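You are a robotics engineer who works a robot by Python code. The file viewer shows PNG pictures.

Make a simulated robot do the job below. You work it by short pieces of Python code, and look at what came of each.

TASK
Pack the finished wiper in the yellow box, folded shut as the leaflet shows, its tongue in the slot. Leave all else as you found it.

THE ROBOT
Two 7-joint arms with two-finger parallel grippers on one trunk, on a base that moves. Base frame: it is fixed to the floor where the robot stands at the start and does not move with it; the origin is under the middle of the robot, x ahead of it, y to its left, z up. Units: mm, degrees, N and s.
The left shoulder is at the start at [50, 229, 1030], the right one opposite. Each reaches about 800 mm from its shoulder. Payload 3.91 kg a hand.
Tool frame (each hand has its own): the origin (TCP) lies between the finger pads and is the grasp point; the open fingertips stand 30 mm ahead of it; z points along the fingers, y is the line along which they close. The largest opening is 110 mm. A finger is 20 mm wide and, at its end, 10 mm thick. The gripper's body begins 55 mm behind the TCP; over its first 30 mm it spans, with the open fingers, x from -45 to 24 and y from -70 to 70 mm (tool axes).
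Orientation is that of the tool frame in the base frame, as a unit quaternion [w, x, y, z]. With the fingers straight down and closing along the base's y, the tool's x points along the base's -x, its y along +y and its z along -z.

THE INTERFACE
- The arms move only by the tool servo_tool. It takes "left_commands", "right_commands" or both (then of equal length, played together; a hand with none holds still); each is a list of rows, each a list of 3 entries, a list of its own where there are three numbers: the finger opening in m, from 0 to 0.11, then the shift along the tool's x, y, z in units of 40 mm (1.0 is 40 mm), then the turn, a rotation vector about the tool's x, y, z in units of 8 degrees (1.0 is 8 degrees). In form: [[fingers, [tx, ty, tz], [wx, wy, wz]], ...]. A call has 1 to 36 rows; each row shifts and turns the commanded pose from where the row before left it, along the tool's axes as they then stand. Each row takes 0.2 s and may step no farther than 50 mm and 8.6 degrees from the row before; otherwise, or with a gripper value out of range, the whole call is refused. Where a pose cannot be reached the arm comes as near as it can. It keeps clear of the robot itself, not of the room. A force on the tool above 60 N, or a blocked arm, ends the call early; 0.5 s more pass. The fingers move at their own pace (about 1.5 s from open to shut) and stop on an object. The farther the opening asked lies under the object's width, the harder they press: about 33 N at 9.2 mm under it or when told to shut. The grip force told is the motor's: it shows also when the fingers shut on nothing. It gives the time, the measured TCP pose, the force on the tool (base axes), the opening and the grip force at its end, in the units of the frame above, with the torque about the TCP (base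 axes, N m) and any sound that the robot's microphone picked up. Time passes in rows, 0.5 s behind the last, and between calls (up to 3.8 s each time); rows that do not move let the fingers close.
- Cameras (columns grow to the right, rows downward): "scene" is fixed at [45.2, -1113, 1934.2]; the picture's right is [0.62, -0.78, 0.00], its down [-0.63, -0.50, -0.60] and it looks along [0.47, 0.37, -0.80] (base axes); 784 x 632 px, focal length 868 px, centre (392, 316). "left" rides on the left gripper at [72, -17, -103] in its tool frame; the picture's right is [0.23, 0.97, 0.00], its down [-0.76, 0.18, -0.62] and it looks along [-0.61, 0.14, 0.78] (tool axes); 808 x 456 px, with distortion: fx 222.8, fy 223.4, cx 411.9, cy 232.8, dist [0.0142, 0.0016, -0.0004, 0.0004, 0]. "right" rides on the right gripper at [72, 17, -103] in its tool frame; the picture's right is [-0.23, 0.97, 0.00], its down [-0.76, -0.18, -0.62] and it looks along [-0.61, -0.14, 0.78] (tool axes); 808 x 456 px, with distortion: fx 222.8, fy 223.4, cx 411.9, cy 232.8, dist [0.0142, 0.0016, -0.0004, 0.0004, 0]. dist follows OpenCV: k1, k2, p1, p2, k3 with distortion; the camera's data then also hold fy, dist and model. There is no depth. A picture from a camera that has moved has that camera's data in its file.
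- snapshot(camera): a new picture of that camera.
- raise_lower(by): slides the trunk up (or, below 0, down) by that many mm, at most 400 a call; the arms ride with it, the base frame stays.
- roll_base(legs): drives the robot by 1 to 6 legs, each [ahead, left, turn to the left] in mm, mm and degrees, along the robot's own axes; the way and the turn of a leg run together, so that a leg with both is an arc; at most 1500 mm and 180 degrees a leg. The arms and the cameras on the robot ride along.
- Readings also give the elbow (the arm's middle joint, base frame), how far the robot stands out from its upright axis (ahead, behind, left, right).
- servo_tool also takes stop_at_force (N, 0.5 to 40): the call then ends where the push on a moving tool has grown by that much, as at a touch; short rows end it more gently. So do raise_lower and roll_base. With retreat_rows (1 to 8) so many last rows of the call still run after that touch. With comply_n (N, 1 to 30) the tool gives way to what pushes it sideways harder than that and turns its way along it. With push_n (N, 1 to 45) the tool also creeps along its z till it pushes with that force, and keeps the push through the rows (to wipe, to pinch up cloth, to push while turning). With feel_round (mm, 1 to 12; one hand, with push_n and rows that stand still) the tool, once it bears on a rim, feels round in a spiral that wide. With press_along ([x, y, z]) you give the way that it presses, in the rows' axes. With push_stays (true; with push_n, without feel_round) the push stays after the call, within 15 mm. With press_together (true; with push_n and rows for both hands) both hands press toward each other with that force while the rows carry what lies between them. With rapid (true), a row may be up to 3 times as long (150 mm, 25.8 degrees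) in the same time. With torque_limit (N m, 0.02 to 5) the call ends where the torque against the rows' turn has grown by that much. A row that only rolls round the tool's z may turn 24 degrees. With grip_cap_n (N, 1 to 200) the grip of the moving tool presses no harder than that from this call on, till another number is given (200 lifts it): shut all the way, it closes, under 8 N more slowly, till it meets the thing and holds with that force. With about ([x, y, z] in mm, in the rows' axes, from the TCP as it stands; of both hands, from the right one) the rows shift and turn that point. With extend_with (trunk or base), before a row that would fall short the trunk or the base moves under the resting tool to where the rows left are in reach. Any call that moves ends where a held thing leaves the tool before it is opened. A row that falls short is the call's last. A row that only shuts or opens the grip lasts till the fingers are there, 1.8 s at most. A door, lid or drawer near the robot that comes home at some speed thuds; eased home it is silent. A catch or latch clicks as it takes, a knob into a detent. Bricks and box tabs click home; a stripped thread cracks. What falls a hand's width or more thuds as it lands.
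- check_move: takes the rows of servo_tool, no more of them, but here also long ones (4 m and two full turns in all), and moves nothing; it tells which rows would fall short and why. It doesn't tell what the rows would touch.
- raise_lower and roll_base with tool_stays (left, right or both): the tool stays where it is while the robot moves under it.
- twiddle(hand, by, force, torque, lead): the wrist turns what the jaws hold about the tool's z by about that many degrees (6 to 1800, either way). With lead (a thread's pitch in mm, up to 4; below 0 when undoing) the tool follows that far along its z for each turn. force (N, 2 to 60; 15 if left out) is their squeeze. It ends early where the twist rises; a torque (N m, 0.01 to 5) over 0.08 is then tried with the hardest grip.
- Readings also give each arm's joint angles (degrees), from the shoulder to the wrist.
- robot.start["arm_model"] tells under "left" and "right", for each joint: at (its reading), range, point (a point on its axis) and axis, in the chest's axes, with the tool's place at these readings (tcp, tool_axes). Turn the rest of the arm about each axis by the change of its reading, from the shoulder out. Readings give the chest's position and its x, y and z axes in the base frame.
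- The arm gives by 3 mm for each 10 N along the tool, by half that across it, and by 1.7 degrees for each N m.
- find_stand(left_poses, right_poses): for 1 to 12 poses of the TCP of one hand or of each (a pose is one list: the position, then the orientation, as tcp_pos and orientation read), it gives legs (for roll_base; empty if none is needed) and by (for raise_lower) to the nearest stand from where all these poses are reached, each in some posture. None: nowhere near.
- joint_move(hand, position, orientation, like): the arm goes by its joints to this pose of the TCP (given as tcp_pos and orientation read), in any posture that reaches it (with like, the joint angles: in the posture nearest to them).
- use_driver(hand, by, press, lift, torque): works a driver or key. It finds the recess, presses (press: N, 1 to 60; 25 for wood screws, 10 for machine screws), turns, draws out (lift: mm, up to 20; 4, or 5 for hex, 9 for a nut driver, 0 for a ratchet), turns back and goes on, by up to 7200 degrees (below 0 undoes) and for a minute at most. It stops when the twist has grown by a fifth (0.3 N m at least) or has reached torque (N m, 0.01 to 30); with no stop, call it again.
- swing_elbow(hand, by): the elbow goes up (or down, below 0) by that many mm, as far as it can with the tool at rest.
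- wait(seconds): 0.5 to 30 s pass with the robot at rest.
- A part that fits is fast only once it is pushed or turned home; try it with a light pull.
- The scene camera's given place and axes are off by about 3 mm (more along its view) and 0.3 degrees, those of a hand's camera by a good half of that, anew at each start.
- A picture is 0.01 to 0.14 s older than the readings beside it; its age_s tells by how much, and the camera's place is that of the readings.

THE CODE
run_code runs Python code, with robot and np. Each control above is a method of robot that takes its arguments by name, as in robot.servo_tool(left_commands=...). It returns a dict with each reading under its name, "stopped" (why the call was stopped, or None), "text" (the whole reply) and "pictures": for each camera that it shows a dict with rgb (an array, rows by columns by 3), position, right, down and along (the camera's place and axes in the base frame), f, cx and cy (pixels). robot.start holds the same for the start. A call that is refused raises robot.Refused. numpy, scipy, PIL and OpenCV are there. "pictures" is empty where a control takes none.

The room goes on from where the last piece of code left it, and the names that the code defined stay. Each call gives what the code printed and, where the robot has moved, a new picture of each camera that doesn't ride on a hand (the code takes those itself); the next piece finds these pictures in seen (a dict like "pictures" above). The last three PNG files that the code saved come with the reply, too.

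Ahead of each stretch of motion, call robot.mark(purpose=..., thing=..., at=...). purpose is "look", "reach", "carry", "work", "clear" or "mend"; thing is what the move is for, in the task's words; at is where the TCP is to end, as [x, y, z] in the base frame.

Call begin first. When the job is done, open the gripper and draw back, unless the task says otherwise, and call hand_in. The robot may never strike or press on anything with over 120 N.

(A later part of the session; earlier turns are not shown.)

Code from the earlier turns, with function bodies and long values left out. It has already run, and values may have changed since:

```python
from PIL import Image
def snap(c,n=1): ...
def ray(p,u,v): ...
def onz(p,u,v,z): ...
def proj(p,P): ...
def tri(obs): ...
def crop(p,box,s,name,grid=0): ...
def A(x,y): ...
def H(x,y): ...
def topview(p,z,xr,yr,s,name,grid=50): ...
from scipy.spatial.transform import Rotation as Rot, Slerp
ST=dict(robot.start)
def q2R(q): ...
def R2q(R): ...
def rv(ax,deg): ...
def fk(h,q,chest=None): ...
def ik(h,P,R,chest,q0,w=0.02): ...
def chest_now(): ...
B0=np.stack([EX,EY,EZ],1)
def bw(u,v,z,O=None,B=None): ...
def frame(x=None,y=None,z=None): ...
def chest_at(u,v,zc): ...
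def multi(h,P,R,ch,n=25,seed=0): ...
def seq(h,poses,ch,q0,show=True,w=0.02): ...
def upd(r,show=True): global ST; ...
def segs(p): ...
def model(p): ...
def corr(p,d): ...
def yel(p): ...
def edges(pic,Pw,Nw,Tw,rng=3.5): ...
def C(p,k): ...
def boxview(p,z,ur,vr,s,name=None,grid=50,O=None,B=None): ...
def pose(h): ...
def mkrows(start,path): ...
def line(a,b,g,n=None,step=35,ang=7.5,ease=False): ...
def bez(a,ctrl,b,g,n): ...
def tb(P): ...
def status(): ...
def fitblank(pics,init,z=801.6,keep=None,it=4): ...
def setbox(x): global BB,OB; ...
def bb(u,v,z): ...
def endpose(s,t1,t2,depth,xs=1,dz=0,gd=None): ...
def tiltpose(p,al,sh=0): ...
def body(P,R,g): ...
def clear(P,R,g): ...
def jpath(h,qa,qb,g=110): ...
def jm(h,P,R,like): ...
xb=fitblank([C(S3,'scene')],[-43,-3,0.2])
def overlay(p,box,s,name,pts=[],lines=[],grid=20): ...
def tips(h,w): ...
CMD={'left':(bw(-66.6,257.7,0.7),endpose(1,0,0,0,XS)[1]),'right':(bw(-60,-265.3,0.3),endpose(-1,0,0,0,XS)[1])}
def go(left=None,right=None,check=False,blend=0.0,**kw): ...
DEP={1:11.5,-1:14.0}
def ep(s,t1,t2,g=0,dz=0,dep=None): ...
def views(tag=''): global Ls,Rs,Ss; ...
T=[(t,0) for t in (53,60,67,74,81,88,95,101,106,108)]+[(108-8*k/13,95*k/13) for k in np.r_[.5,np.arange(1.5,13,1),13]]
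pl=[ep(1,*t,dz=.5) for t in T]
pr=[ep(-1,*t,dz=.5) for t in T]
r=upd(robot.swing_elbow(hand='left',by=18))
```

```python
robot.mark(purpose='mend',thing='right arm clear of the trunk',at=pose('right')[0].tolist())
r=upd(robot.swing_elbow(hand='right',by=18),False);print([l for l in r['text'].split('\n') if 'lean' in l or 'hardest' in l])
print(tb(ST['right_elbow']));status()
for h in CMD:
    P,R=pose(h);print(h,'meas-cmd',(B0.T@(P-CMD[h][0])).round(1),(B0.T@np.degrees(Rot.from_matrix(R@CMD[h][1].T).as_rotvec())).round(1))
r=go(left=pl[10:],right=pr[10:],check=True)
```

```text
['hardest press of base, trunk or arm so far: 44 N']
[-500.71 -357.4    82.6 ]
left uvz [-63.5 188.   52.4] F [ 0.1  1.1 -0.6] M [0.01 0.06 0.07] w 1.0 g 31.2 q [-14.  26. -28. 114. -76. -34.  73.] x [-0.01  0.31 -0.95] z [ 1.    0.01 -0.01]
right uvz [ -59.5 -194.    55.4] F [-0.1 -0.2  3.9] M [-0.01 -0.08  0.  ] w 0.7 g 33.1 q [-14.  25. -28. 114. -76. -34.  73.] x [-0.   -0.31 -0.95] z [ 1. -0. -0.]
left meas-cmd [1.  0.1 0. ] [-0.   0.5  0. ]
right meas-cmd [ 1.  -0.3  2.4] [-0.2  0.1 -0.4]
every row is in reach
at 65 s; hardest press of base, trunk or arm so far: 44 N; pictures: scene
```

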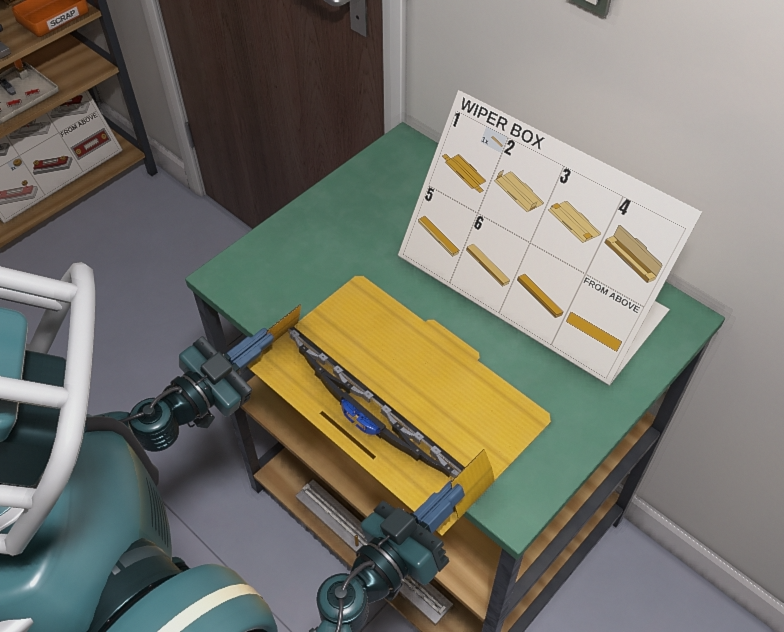

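```python
GDs={1:21.7,-1:24.3};DZ={1:0.2,-1:-0.6}
pl=[ep(1,*t,dz=.5) for t in T[10:]];pr=[ep(-1,*t,dz=.5) for t in T[10:]]
robot.mark(purpose='work',thing='dust flaps of the yellow box',at=pl[-1][0].tolist())
go(left=pl,right=pr);print(tb(ST['left_elbow']),tb(ST['right_elbow']))
views()
```

```text
stopped: None t 67.7
['hardest press of base, trunk or arm so far: 44 N']
left meas-cmd [ 0.3  1.3 -0.3] [0.1 0.4 0.3]
right meas-cmd [-0.3 -0.2  0.7] [-0.2 -0.2 -0.2]
left uvz [-64.2 179.2  27.1] F [ 0.  -0.3  0.7] M [-0.05 -0.11  0.33] w 1.0 g 31.1 q [ -8.  31. -39. 109. -79. -44.  -5.] x [-0.01  0.96  0.26] z [ 1.    0.01 -0.01]
right uvz [ -60.8 -181.8   26.6] F [ 0.5 -0.5  0. ] M [ 0.05  0.03 -0.22] w 0.7 g 33.3 q [ -8.  30. -39. 108. -80. -44.  -4.] x [-0.   -0.96  0.26] z [1. 0. 0.]
[-474.82  373.4    86.1 ] [-467.92 -379.71   85.3 ]
at 68 s; hardest press of base, trunk or arm so far: 44 N; pictures: scene, h.png, s.png
```

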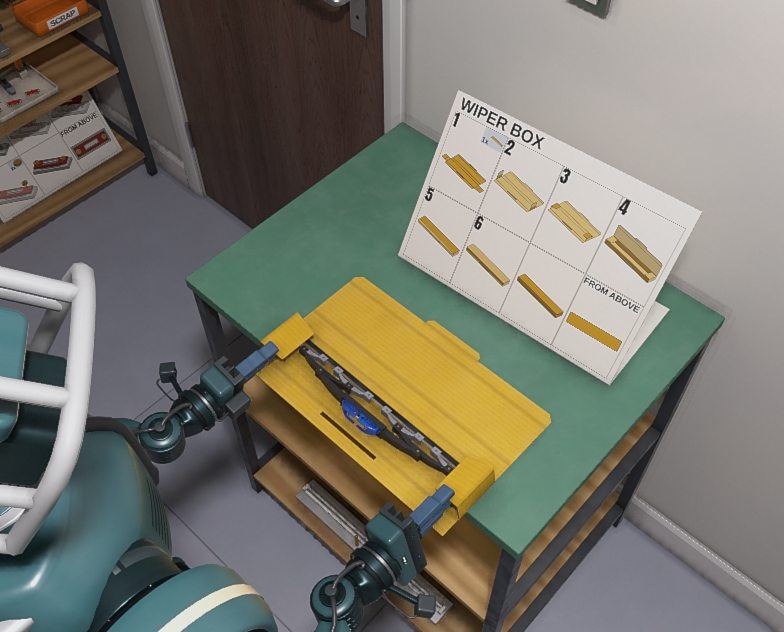

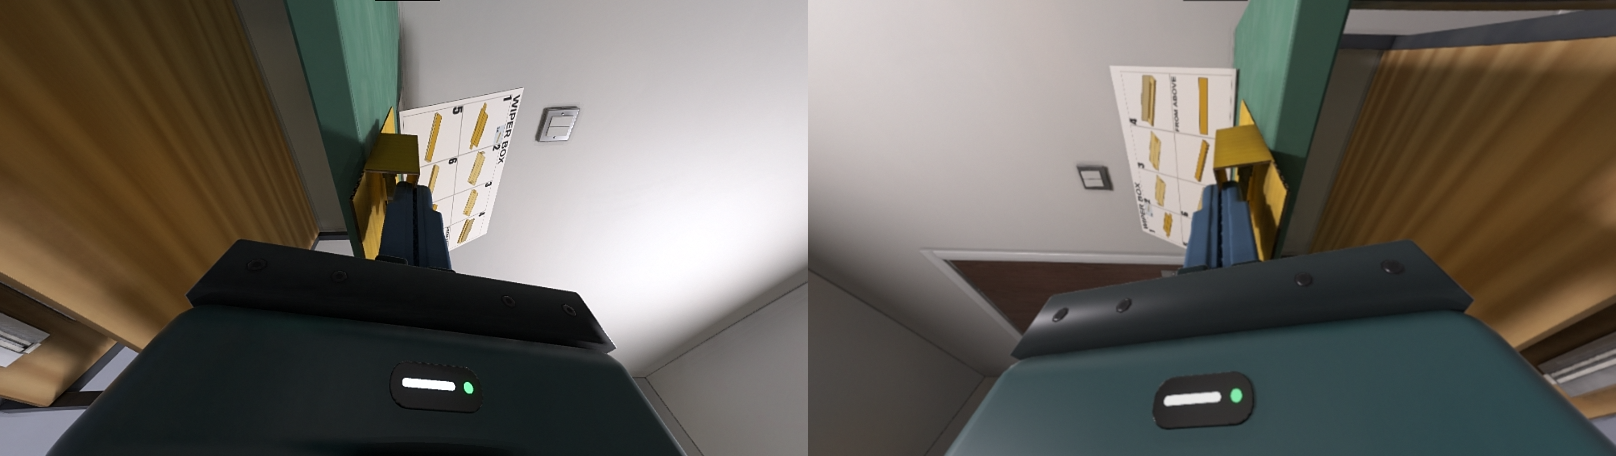

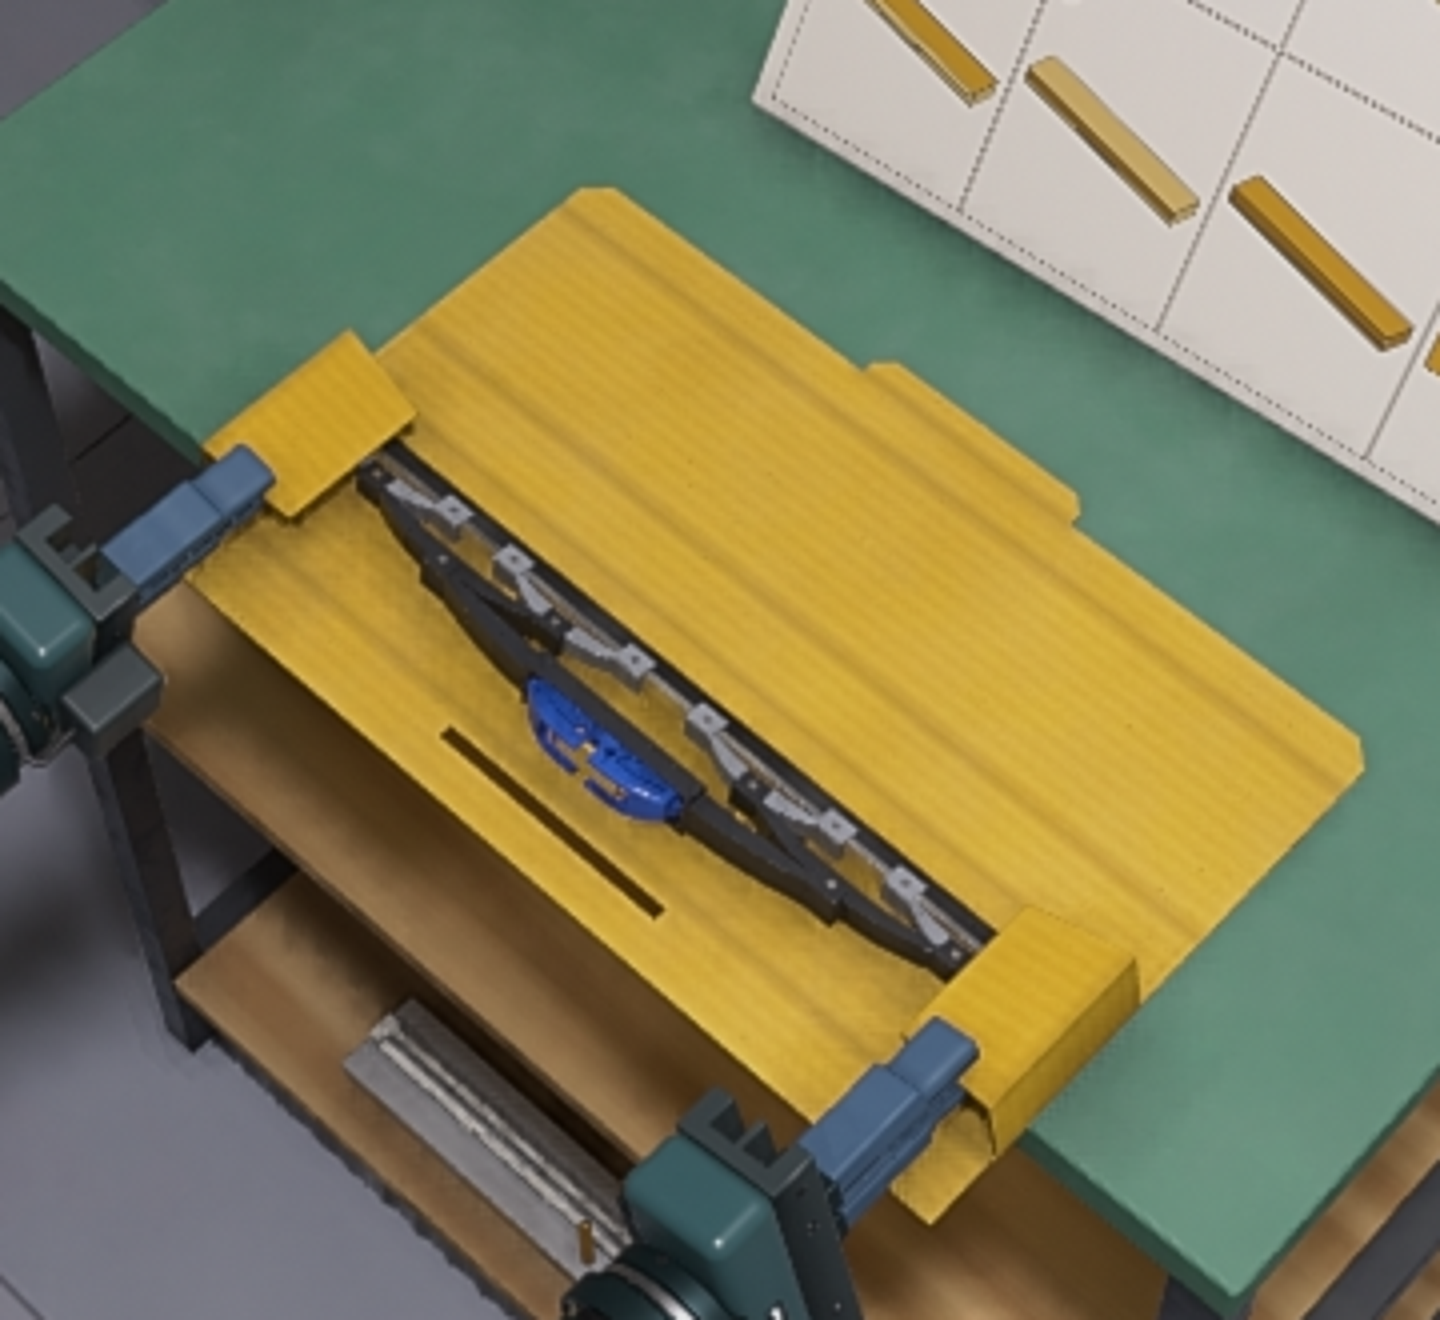

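```python
robot.mark(purpose='reach',thing='dust flaps of the yellow box',at=ep(1,90,80,dep=32)[0].tolist())
T2=[(97,91,0),(94,87,0),(91,83,0),(90,79,22),(90,78,22),(90,78,22)]
go(left=[ep(1,a,b,g,dz=.5) for a,b,g in T2],right=[ep(-1,a,b,g,dz=.5) for a,b,g in T2])
views()
im=Image.new('RGB',(1600,1000))
for i,p in enumerate([Ls,Rs]): im.paste(Image.fromarray(p['rgb']).crop((330,80,490,280)).resize((800,1000),Image.BICUBIC),(800*i,0))
im.save('h.png')
```

```text
stopped: None t 69.0
['hardest press of base, trunk or arm so far: 44 N']
left meas-cmd [ 0.4 -0.2 -0. ] [-0.1  0.3  0.2]
right meas-cmd [ 1.  -0.5  1.4] [ 0.2  0.1 -0.2]
left uvz [-64.1 183.   38. ] F [-0.1 -0.2  1.7] M [0.01 0.   0.  ] w 21.8 g 0.5 q [-10.  30. -35. 111. -78. -41.  20.] x [-0.01  0.98 -0.21] z [ 1.    0.01 -0.01]
right uvz [ -59.5 -187.3   39.2] F [ 0.5  0.  -0.1] M [ 0.   -0.02 -0.04] w 22.1 g 0.3 q [-10.  30. -36. 111. -78. -41.  20.] x [ 0.   -0.98 -0.21] z [ 1.  0. -0.]
at 69 s; hardest press of base, trunk or arm so far: 44 N; pictures: scene, s.png, h.png
```

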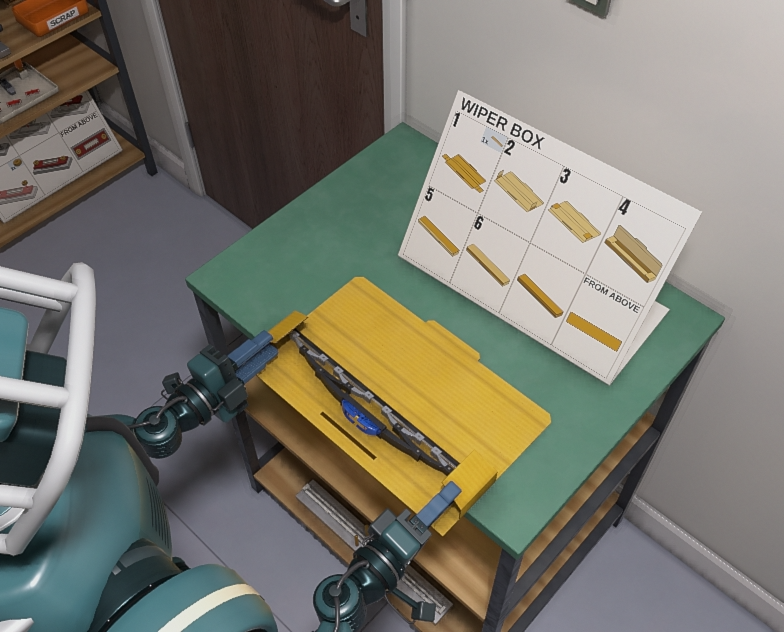

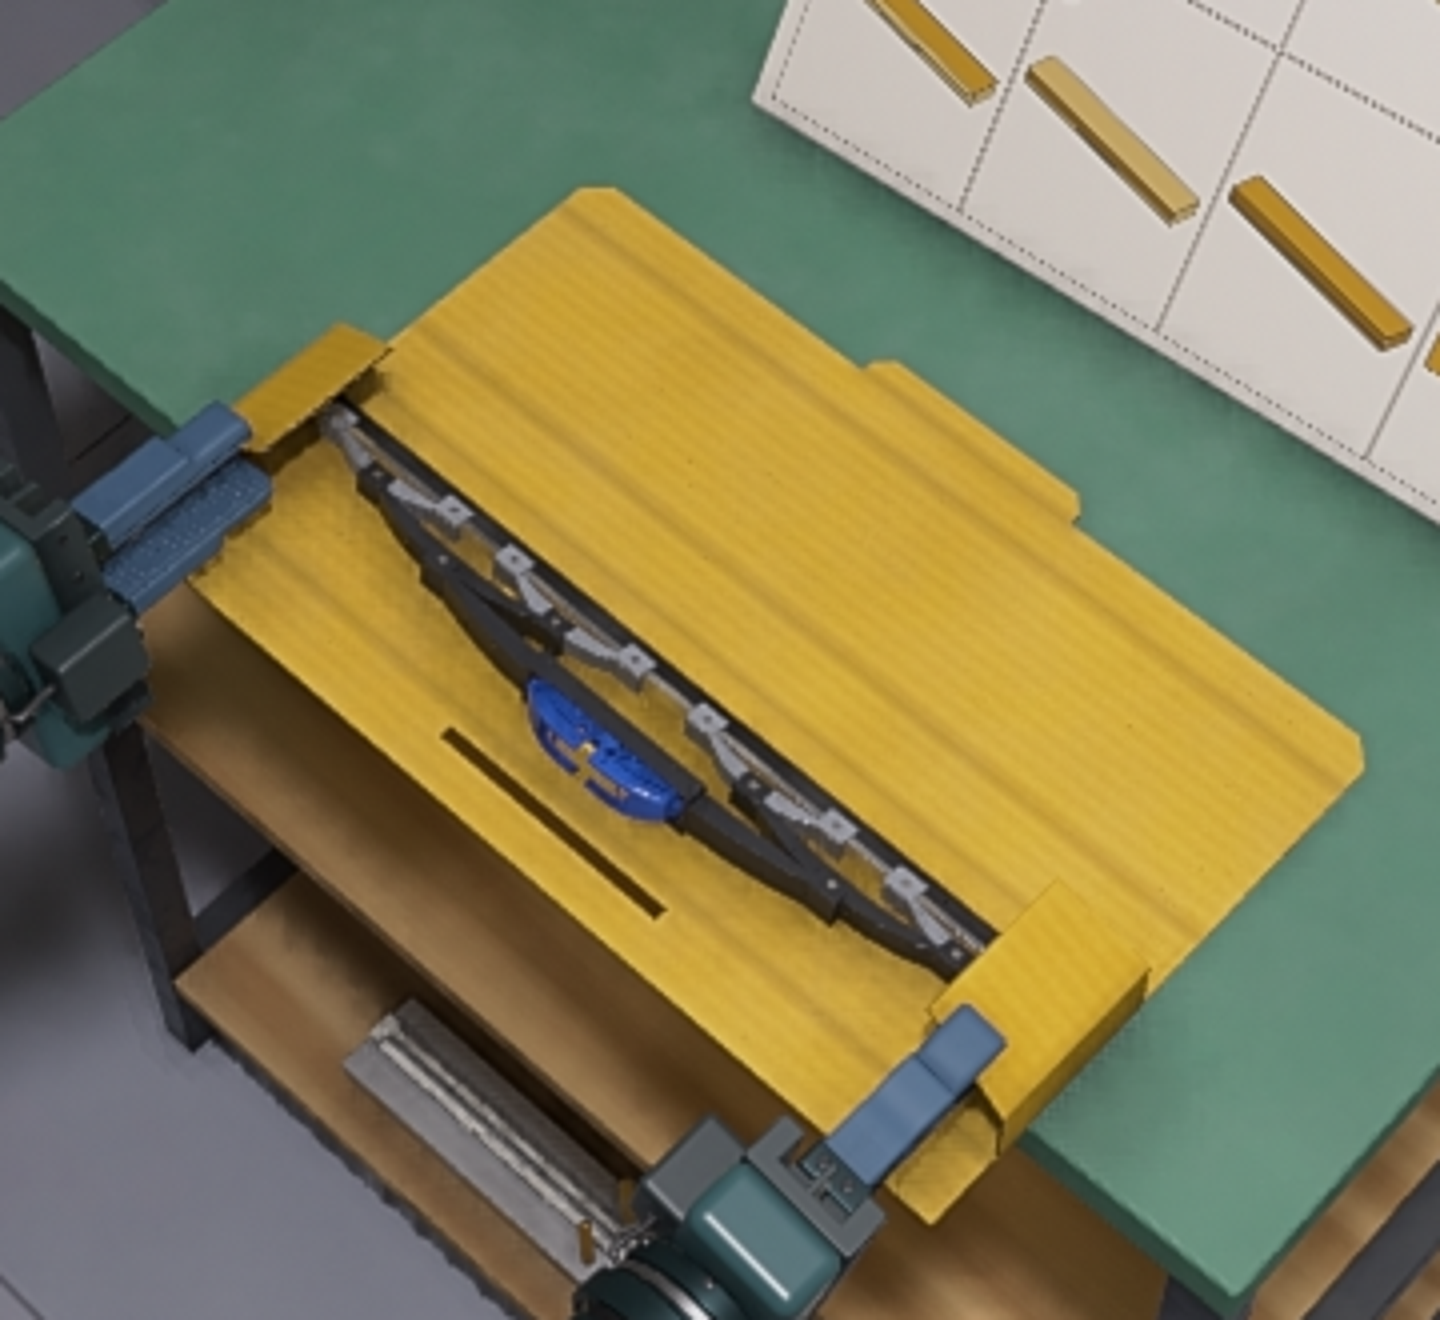

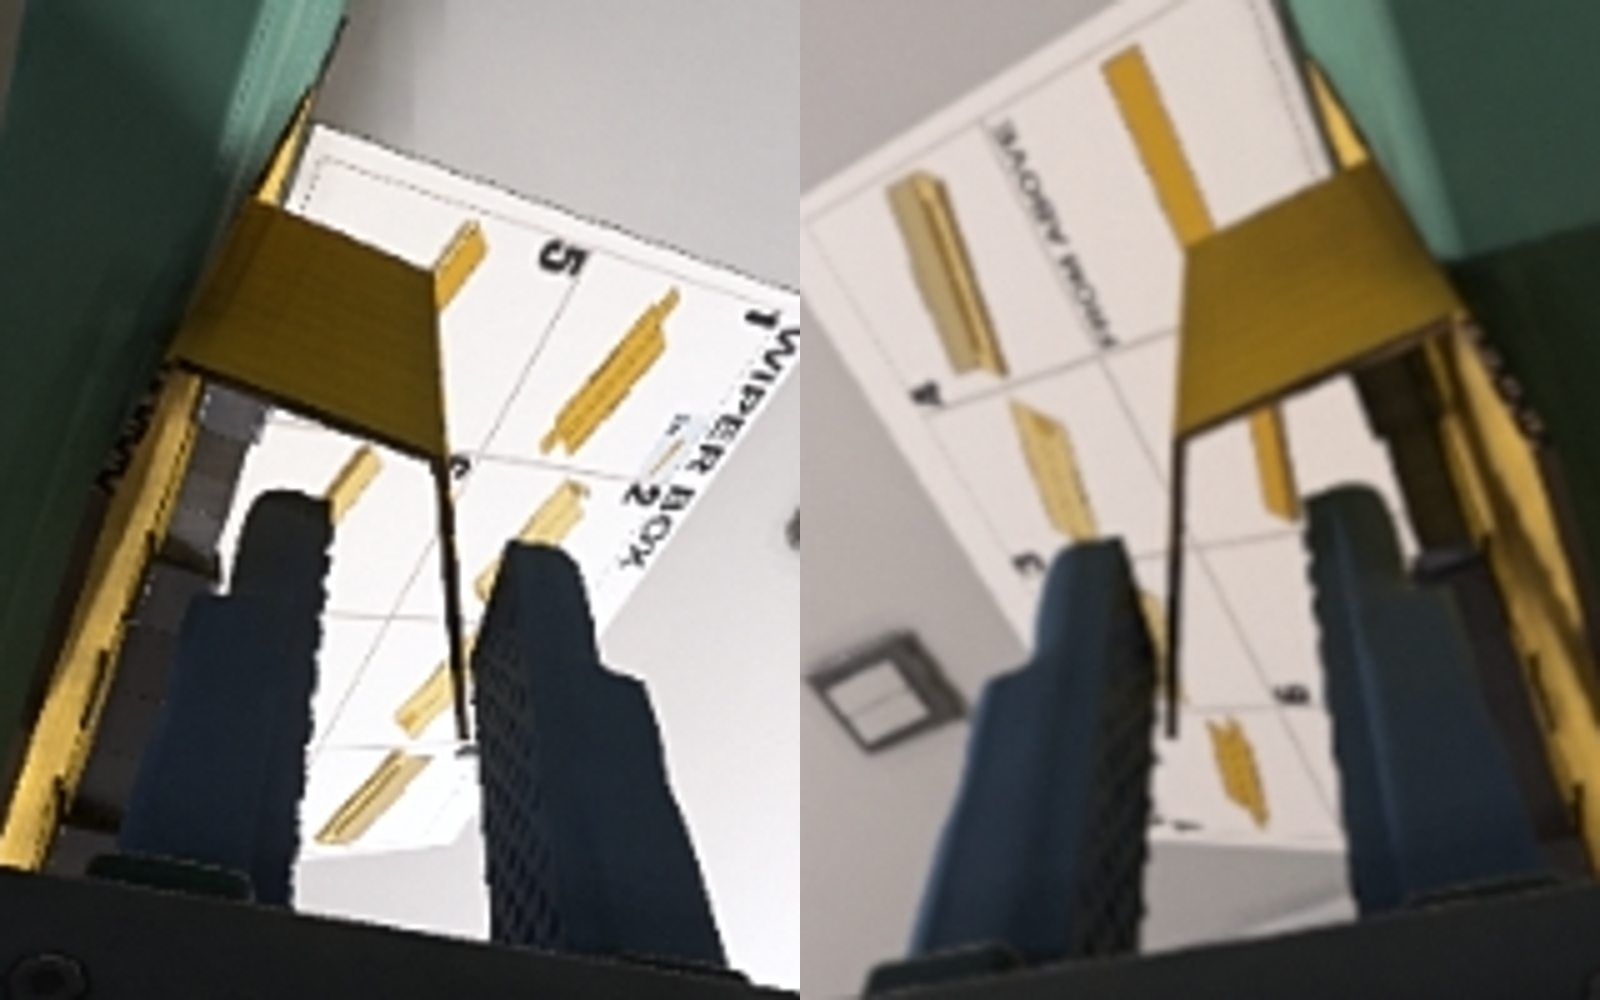

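```python
xb=fitblank([C(Ss,'scene')],xb);setbox(xb)
def tbb(P): return BB.T@(np.array(P)-OB)
def onplane(p,u,v,P0,n):
    o_,d=ray(p,u,v);return o_+d*((P0-o_)@n)/(d@n)
Z=lambda x,y:(330+(x%800)/5-.5,80+y/5-.5)
for p,pts,k in[(Ls,[(177,363),(441,457),(465,740)],'left'),(Rs,[(1453,321),(1182,440),(1171,738)],'right')]:
    q=[tbb(onplane(p,*Z(*a),bb(u,0,0),BB[:,0])) for a,u in zip(pts,[0,0,5])]
    print(q,[ (np.degrees(np.arctan2((b-a)[2],(b-a)[1]*np.sign(a[1])))) for a,b in zip(q,q[1:])])
```

```text
blank [-44.44  -5.33   0.1 ] [87] 0.14
[array([ -0.  , 206.23,   1.02]), array([ -0.  , 209.06,  32.03]), array([  5.  , 170.57,  54.96])] [np.float64(84.78733717631647), np.float64(149.22220022113584)]
[array([  -0.  , -207.39,   -0.77]), array([  -0.  , -208.05,   30.24]), array([   5.  , -168.37,   51.65])] [np.float64(88.78370708670798), np.float64(151.64862481372768)]
at 69 s; hardest press of base, trunk or arm so far: 44 N; pictures: none, as the robot has not moved
```

```python
r=upd(robot.wait(seconds=2),False);print([l for l in r['text'].split('\n') if 'force' in l or 'moment' in l])
for h in CMD: CMD[h]=CMD[h]
```

```text
['left_ft_force: [0.6, 0.5, 0.9]', 'left_mean force: [-0.25, -0.18, 0.53]', 'left_moment: [-0.02, 0.0, 0.0]', 'left_grasp_force: 0.8', 'right_ft_force: [0.6, -0.2, -0.5]', 'right_mean force: [-0.04, -0.26, 0.31]', 'right_moment: [-0.04, 0.02, 0.0]', 'right_grasp_force: 0.3']
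at 71 s; hardest press of base, trunk or arm so far: 44 N; pictures: scene
```

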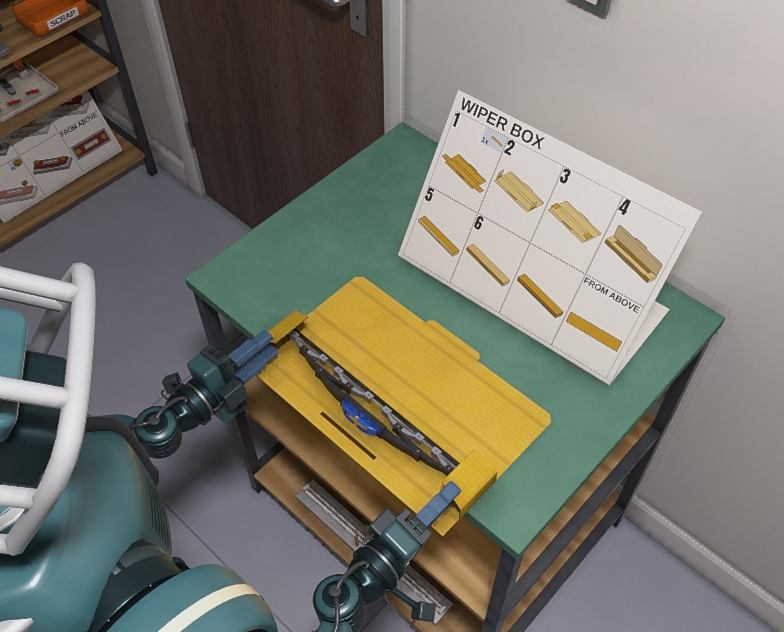

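```python
T2=[(88,72,28),(86,66,32),(84,61,32),(83,58,32)]
go(left=[ep(1,a,b,g,dz=.5) for a,b,g in T2],right=[ep(-1,a,b,g,dz=.5) for a,b,g in T2])
def hviews():
    views()
    im=Image.new('RGB',(1600,1000))
    for i,p in enumerate([Ls,Rs]): im.paste(Image.fromarray(p['rgb']).crop((330,80,490,280)).resize((800,1000),Image.BICUBIC),(800*i,0))
    im.save('h.png')
hviews()
```

```text
stopped: None t 72.5
['hardest press of base, trunk or arm so far: 44 N']
left meas-cmd [ 1.4  0.9 -0.9] [-0.1  0.1  0.2]
right meas-cmd [1.7 0.3 0.8] [ 0.1  0.1 -0.1]
left uvz [-61.9 190.1  46. ] F [-0.5  0.1  1. ] M [-0.04 -0.02  0.  ] w 32.1 g 0.2 q [-12.  29. -32. 113. -77. -38.  45.] x [-0.01  0.78 -0.63] z [ 1.    0.01 -0.  ]
right uvz [ -58.4 -197.5   48.6] F [ 0.6  0.5 -0.8] M [-0.    0.04 -0.01] w 31.7 g 0.7 q [-12.  30. -32. 113. -77. -38.  45.] x [-0.   -0.78 -0.63] z [ 1.  0. -0.]
at 72 s; hardest press of base, trunk or arm so far: 44 N; pictures: scene, s.png, h.png
```

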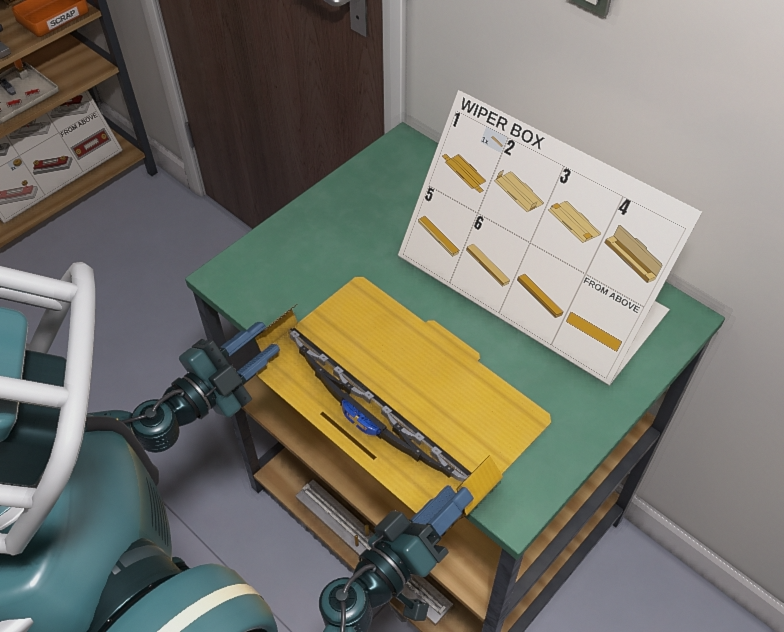

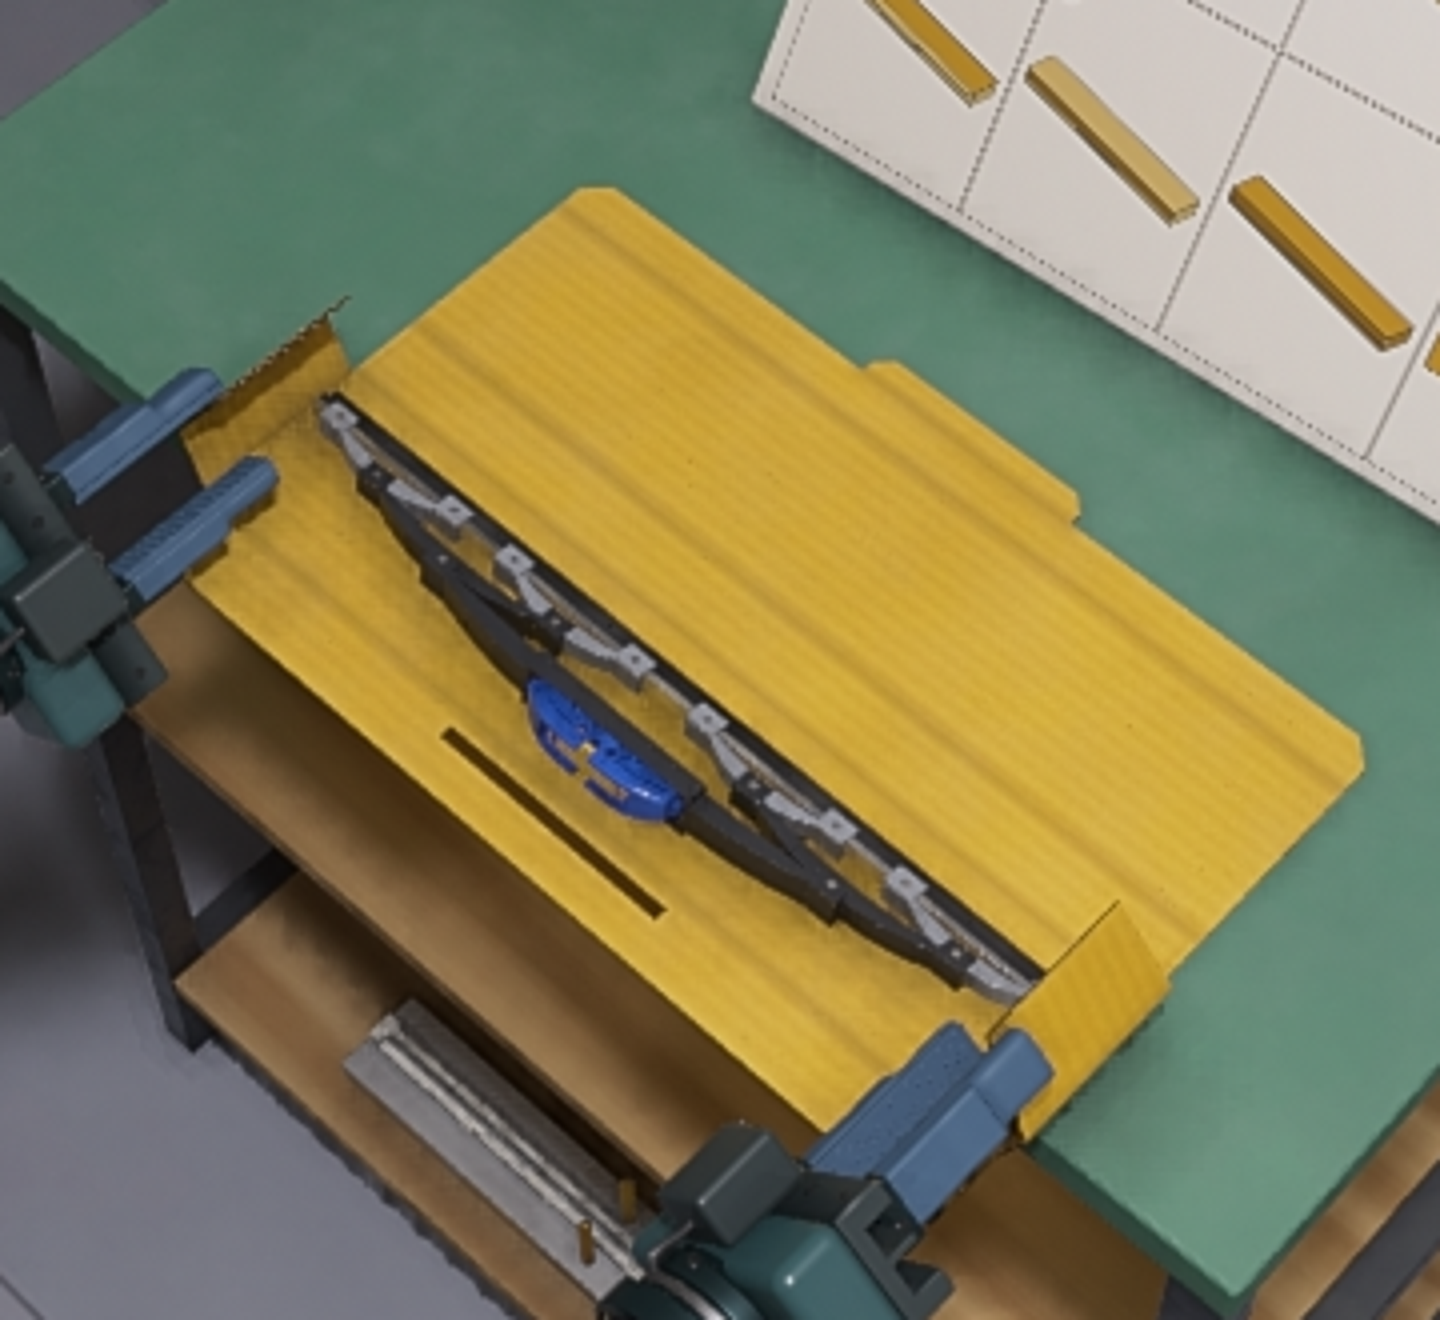

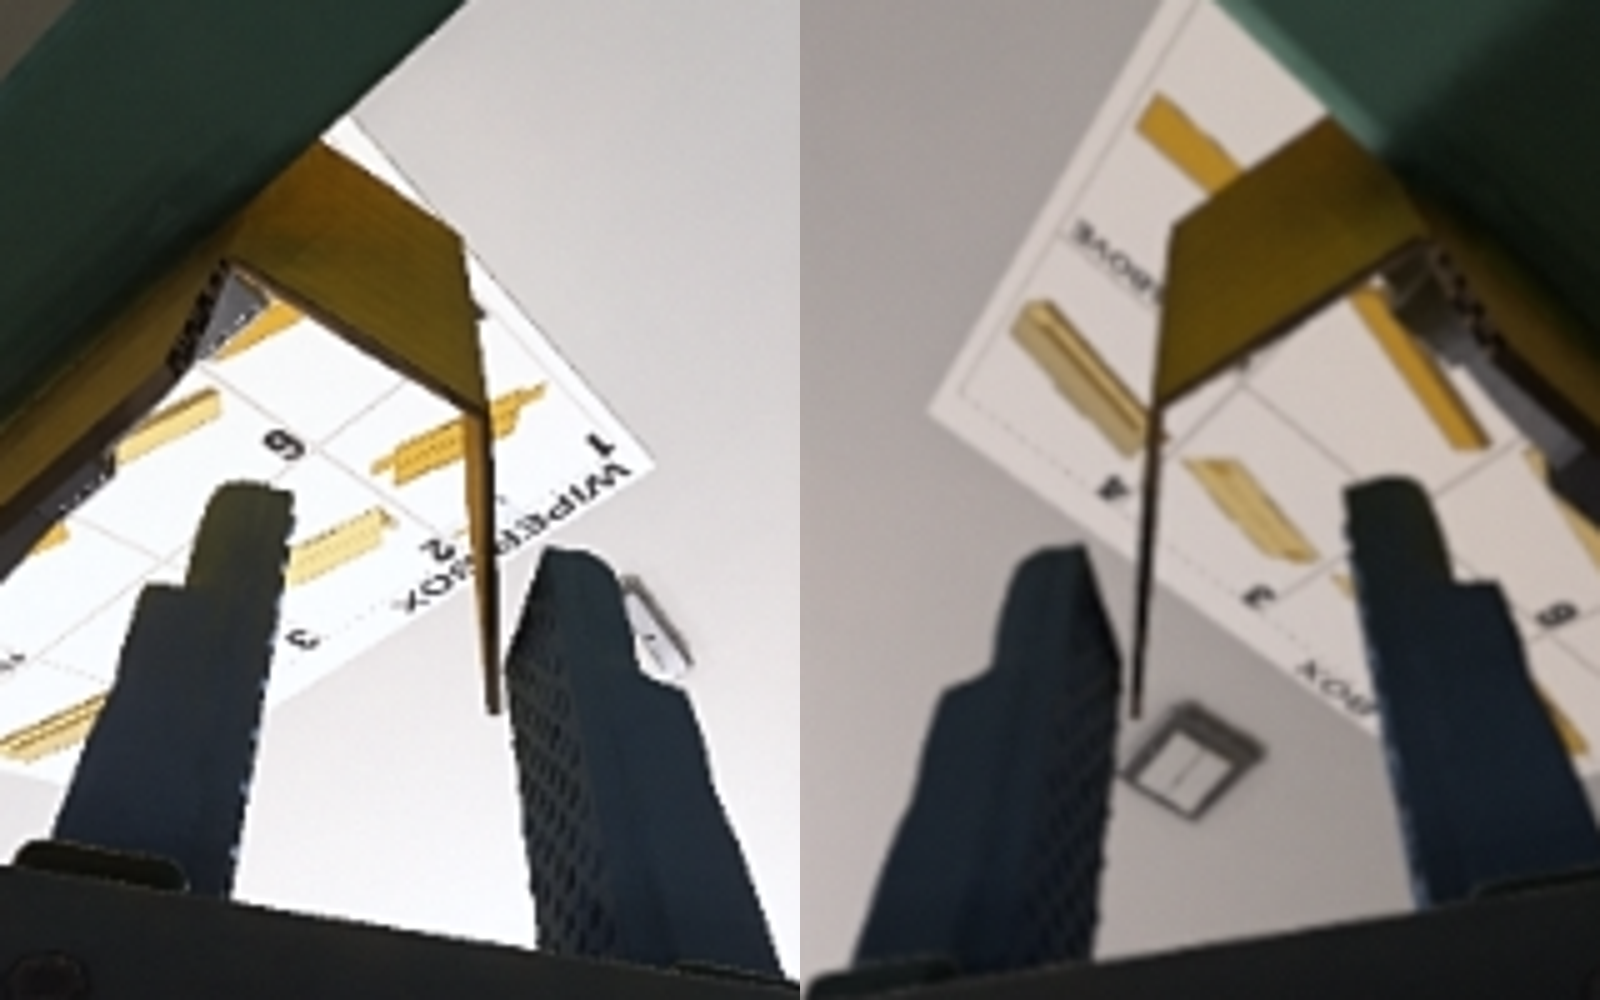

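```python
def endangles(a_,b_):
    for p,pts in[(Ls,a_),(Rs,b_)]:
        q=[tbb(onplane(p,*Z(*a),bb(u,0,0),BB[:,0])) for a,u in zip(pts,[0,0,5])]
        print(q,[ round(float(np.degrees(np.arctan2((b-a)[2],(b-a)[1]*np.sign(a[1])))),1) for a,b in zip(q,q[1:])])
endangles([(228,263),(483,410),(493,714)],[(1430,240),(1160,407),(1135,718)])
r=upd(robot.wait(seconds=2),False);print([l for l in r['text'].split('\n') if 'mean' in l or 'moment' in l])
```

```text
[array([ -0.  , 206.24,   1.74]), array([  0.  , 218.07,  30.44]), array([  5.  , 192.98,  68.39])] [67.6, 123.5]
[array([   0.  , -204.81,   -1.6 ]), array([  -0.  , -215.99,   27.93]), array([   5.  , -192.44,   66.32])] [69.3, 121.5]
['left_mean force: [-0.01, 0.28, -0.15]', 'left_moment: [-0.02, -0.01, 0.01]', 'right_mean force: [-0.14, -0.1, 0.19]', 'right_moment: [0.0, -0.01, -0.04]']
at 74 s; hardest press of base, trunk or arm so far: 44 N; pictures: scene
```

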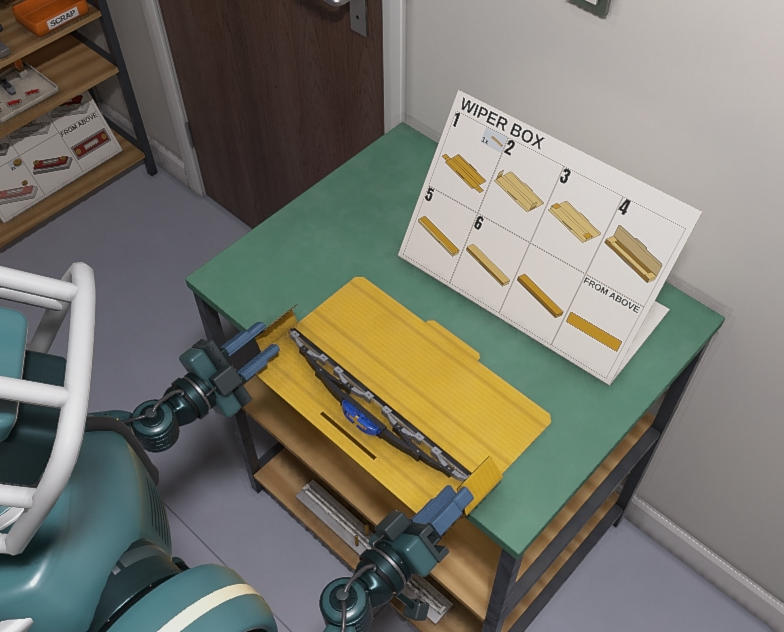

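```python
GD0=dict(GDs);DEP0=dict(DEP)
GDs={1:28,-1:28};DEP={1:32,-1:32};DZ={1:0.2,-1:-0.6}
robot.mark(purpose='reach',thing='dust flaps of the yellow box',at=ep(1,68,54)[0].tolist())
P_={}
for h,s in(('left',1),('right',-1)):
    a=line(CMD[h],ep(s,68,54,dep=20),22,n=4)
    P_[h]=a+line(a[-1],ep(s,68,54),16,n=2)
go(**P_)
hviews()
```

```text
stopped: None t 76.0
['hardest press of base, trunk or arm so far: 44 N']
left meas-cmd [ 1.3  1.  -0.5] [0.3 0.  0.1]
right meas-cmd [1. 0. 1.] [-0.  -0.1 -0.1]
left uvz [-41.5 200.3  53.9] F [-1.  -0.9 -0.8] M [-0.02 -0.01  0.02] w 15.9 g 0.1 q [-10.  28. -28. 112. -74. -34.  60.] x [-0.    0.53 -0.84] z [ 1.  0. -0.]
right uvz [ -41.1 -209.9   54.6] F [0.  0.  0.3] M [-0.    0.01  0.  ] w 15.6 g 0.3 q [-11.  28. -28. 112. -74. -34.  62.] x [ 0.   -0.53 -0.85] z [1. 0. 0.]
at 76 s; hardest press of base, trunk or arm so far: 44 N; pictures: scene, s.png, h.png
```

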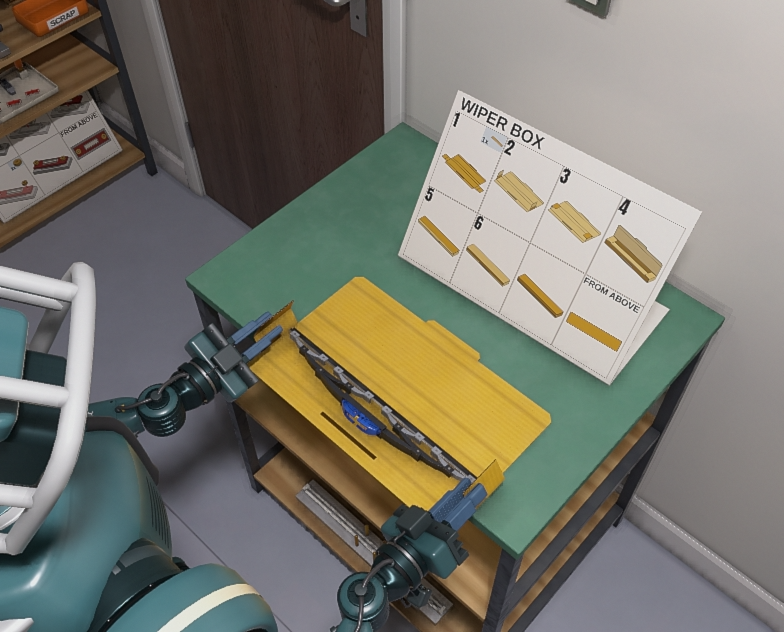

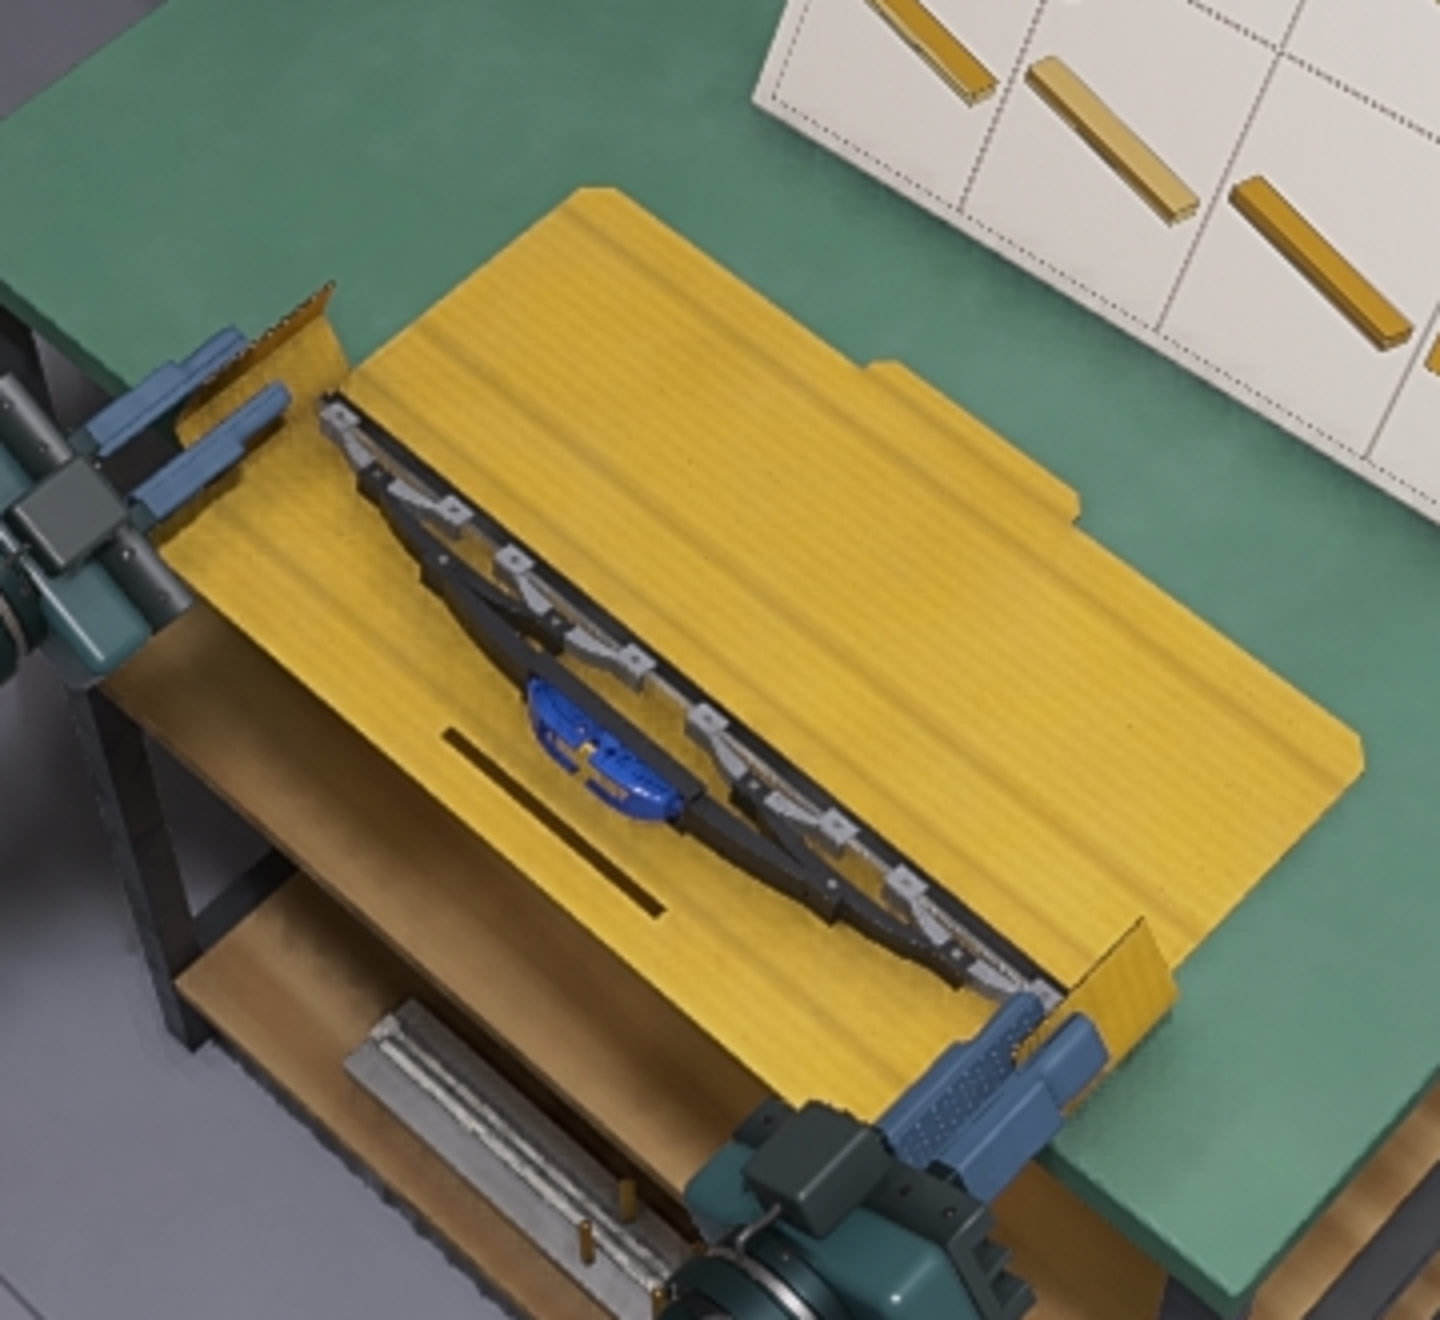

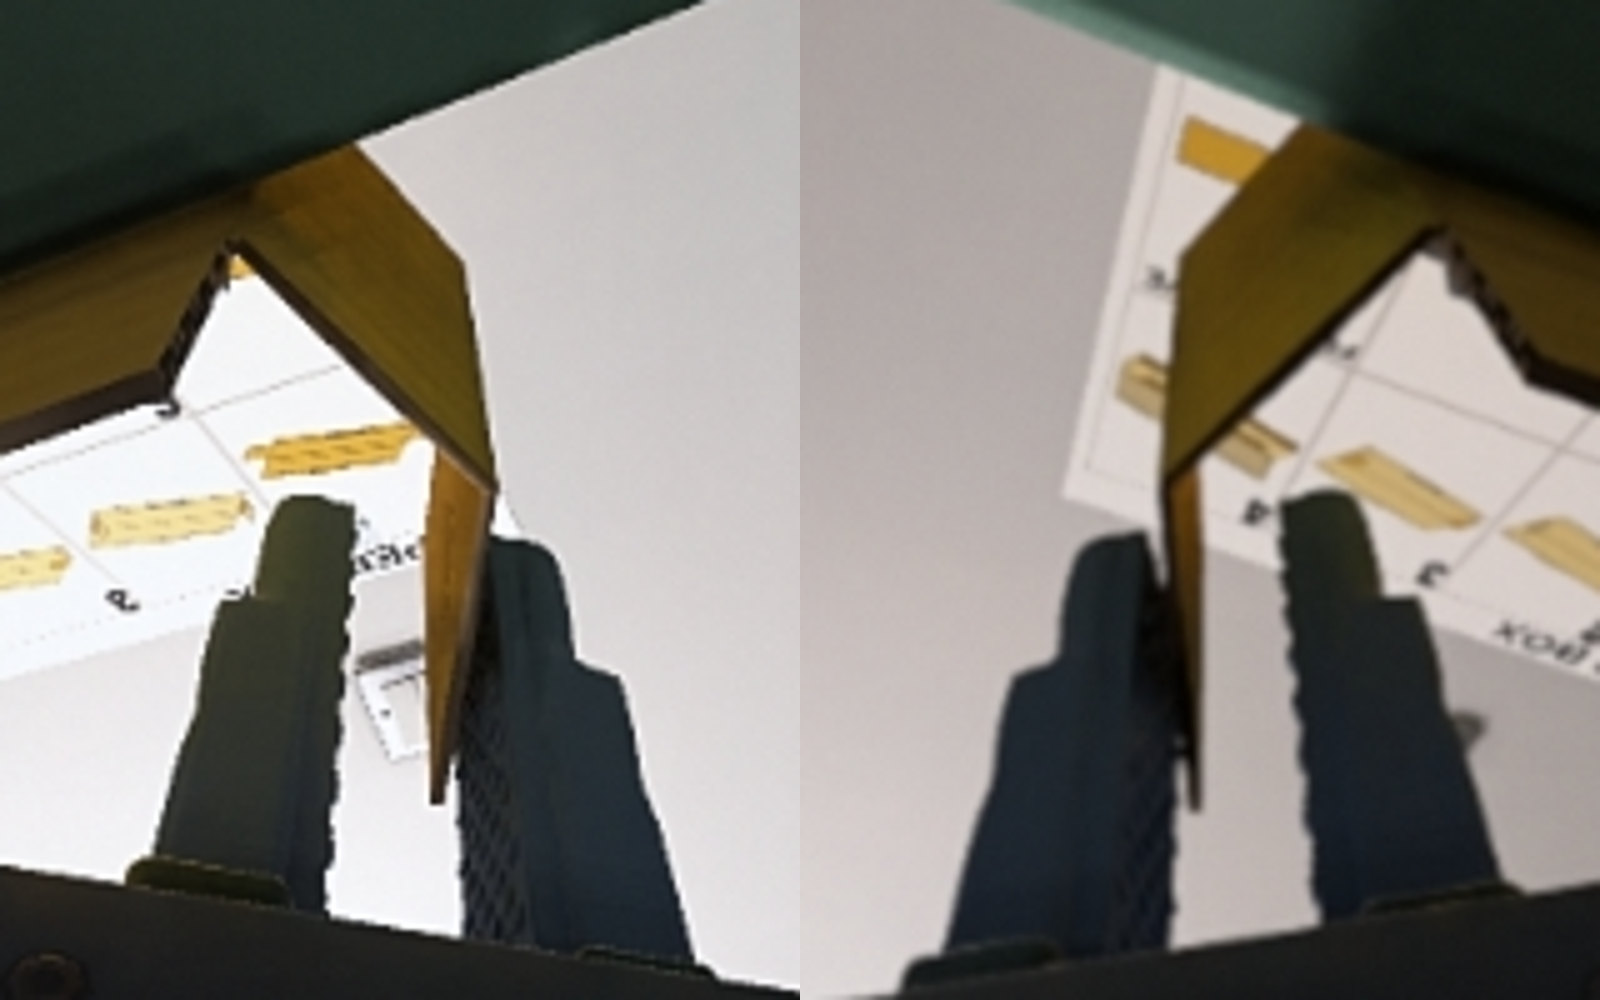

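```python
endangles([(233,243),(493,488),(438,803)],[(1438,230),(1166,490),(1196,810)])
```

```text
[array([  0.  , 205.69,   2.33]), array([ -0.  , 220.18,  30.28]), array([  5.  , 201.66,  70.19])] [62.6, 114.9]
[array([  -0.  , -203.9 ,   -1.04]), array([   0.  , -218.31,   27.85]), array([   5.  , -201.72,   69.11])] [63.5, 111.9]
at 76 s; hardest press of base, trunk or arm so far: 44 N; pictures: none, as the robot has not moved
```

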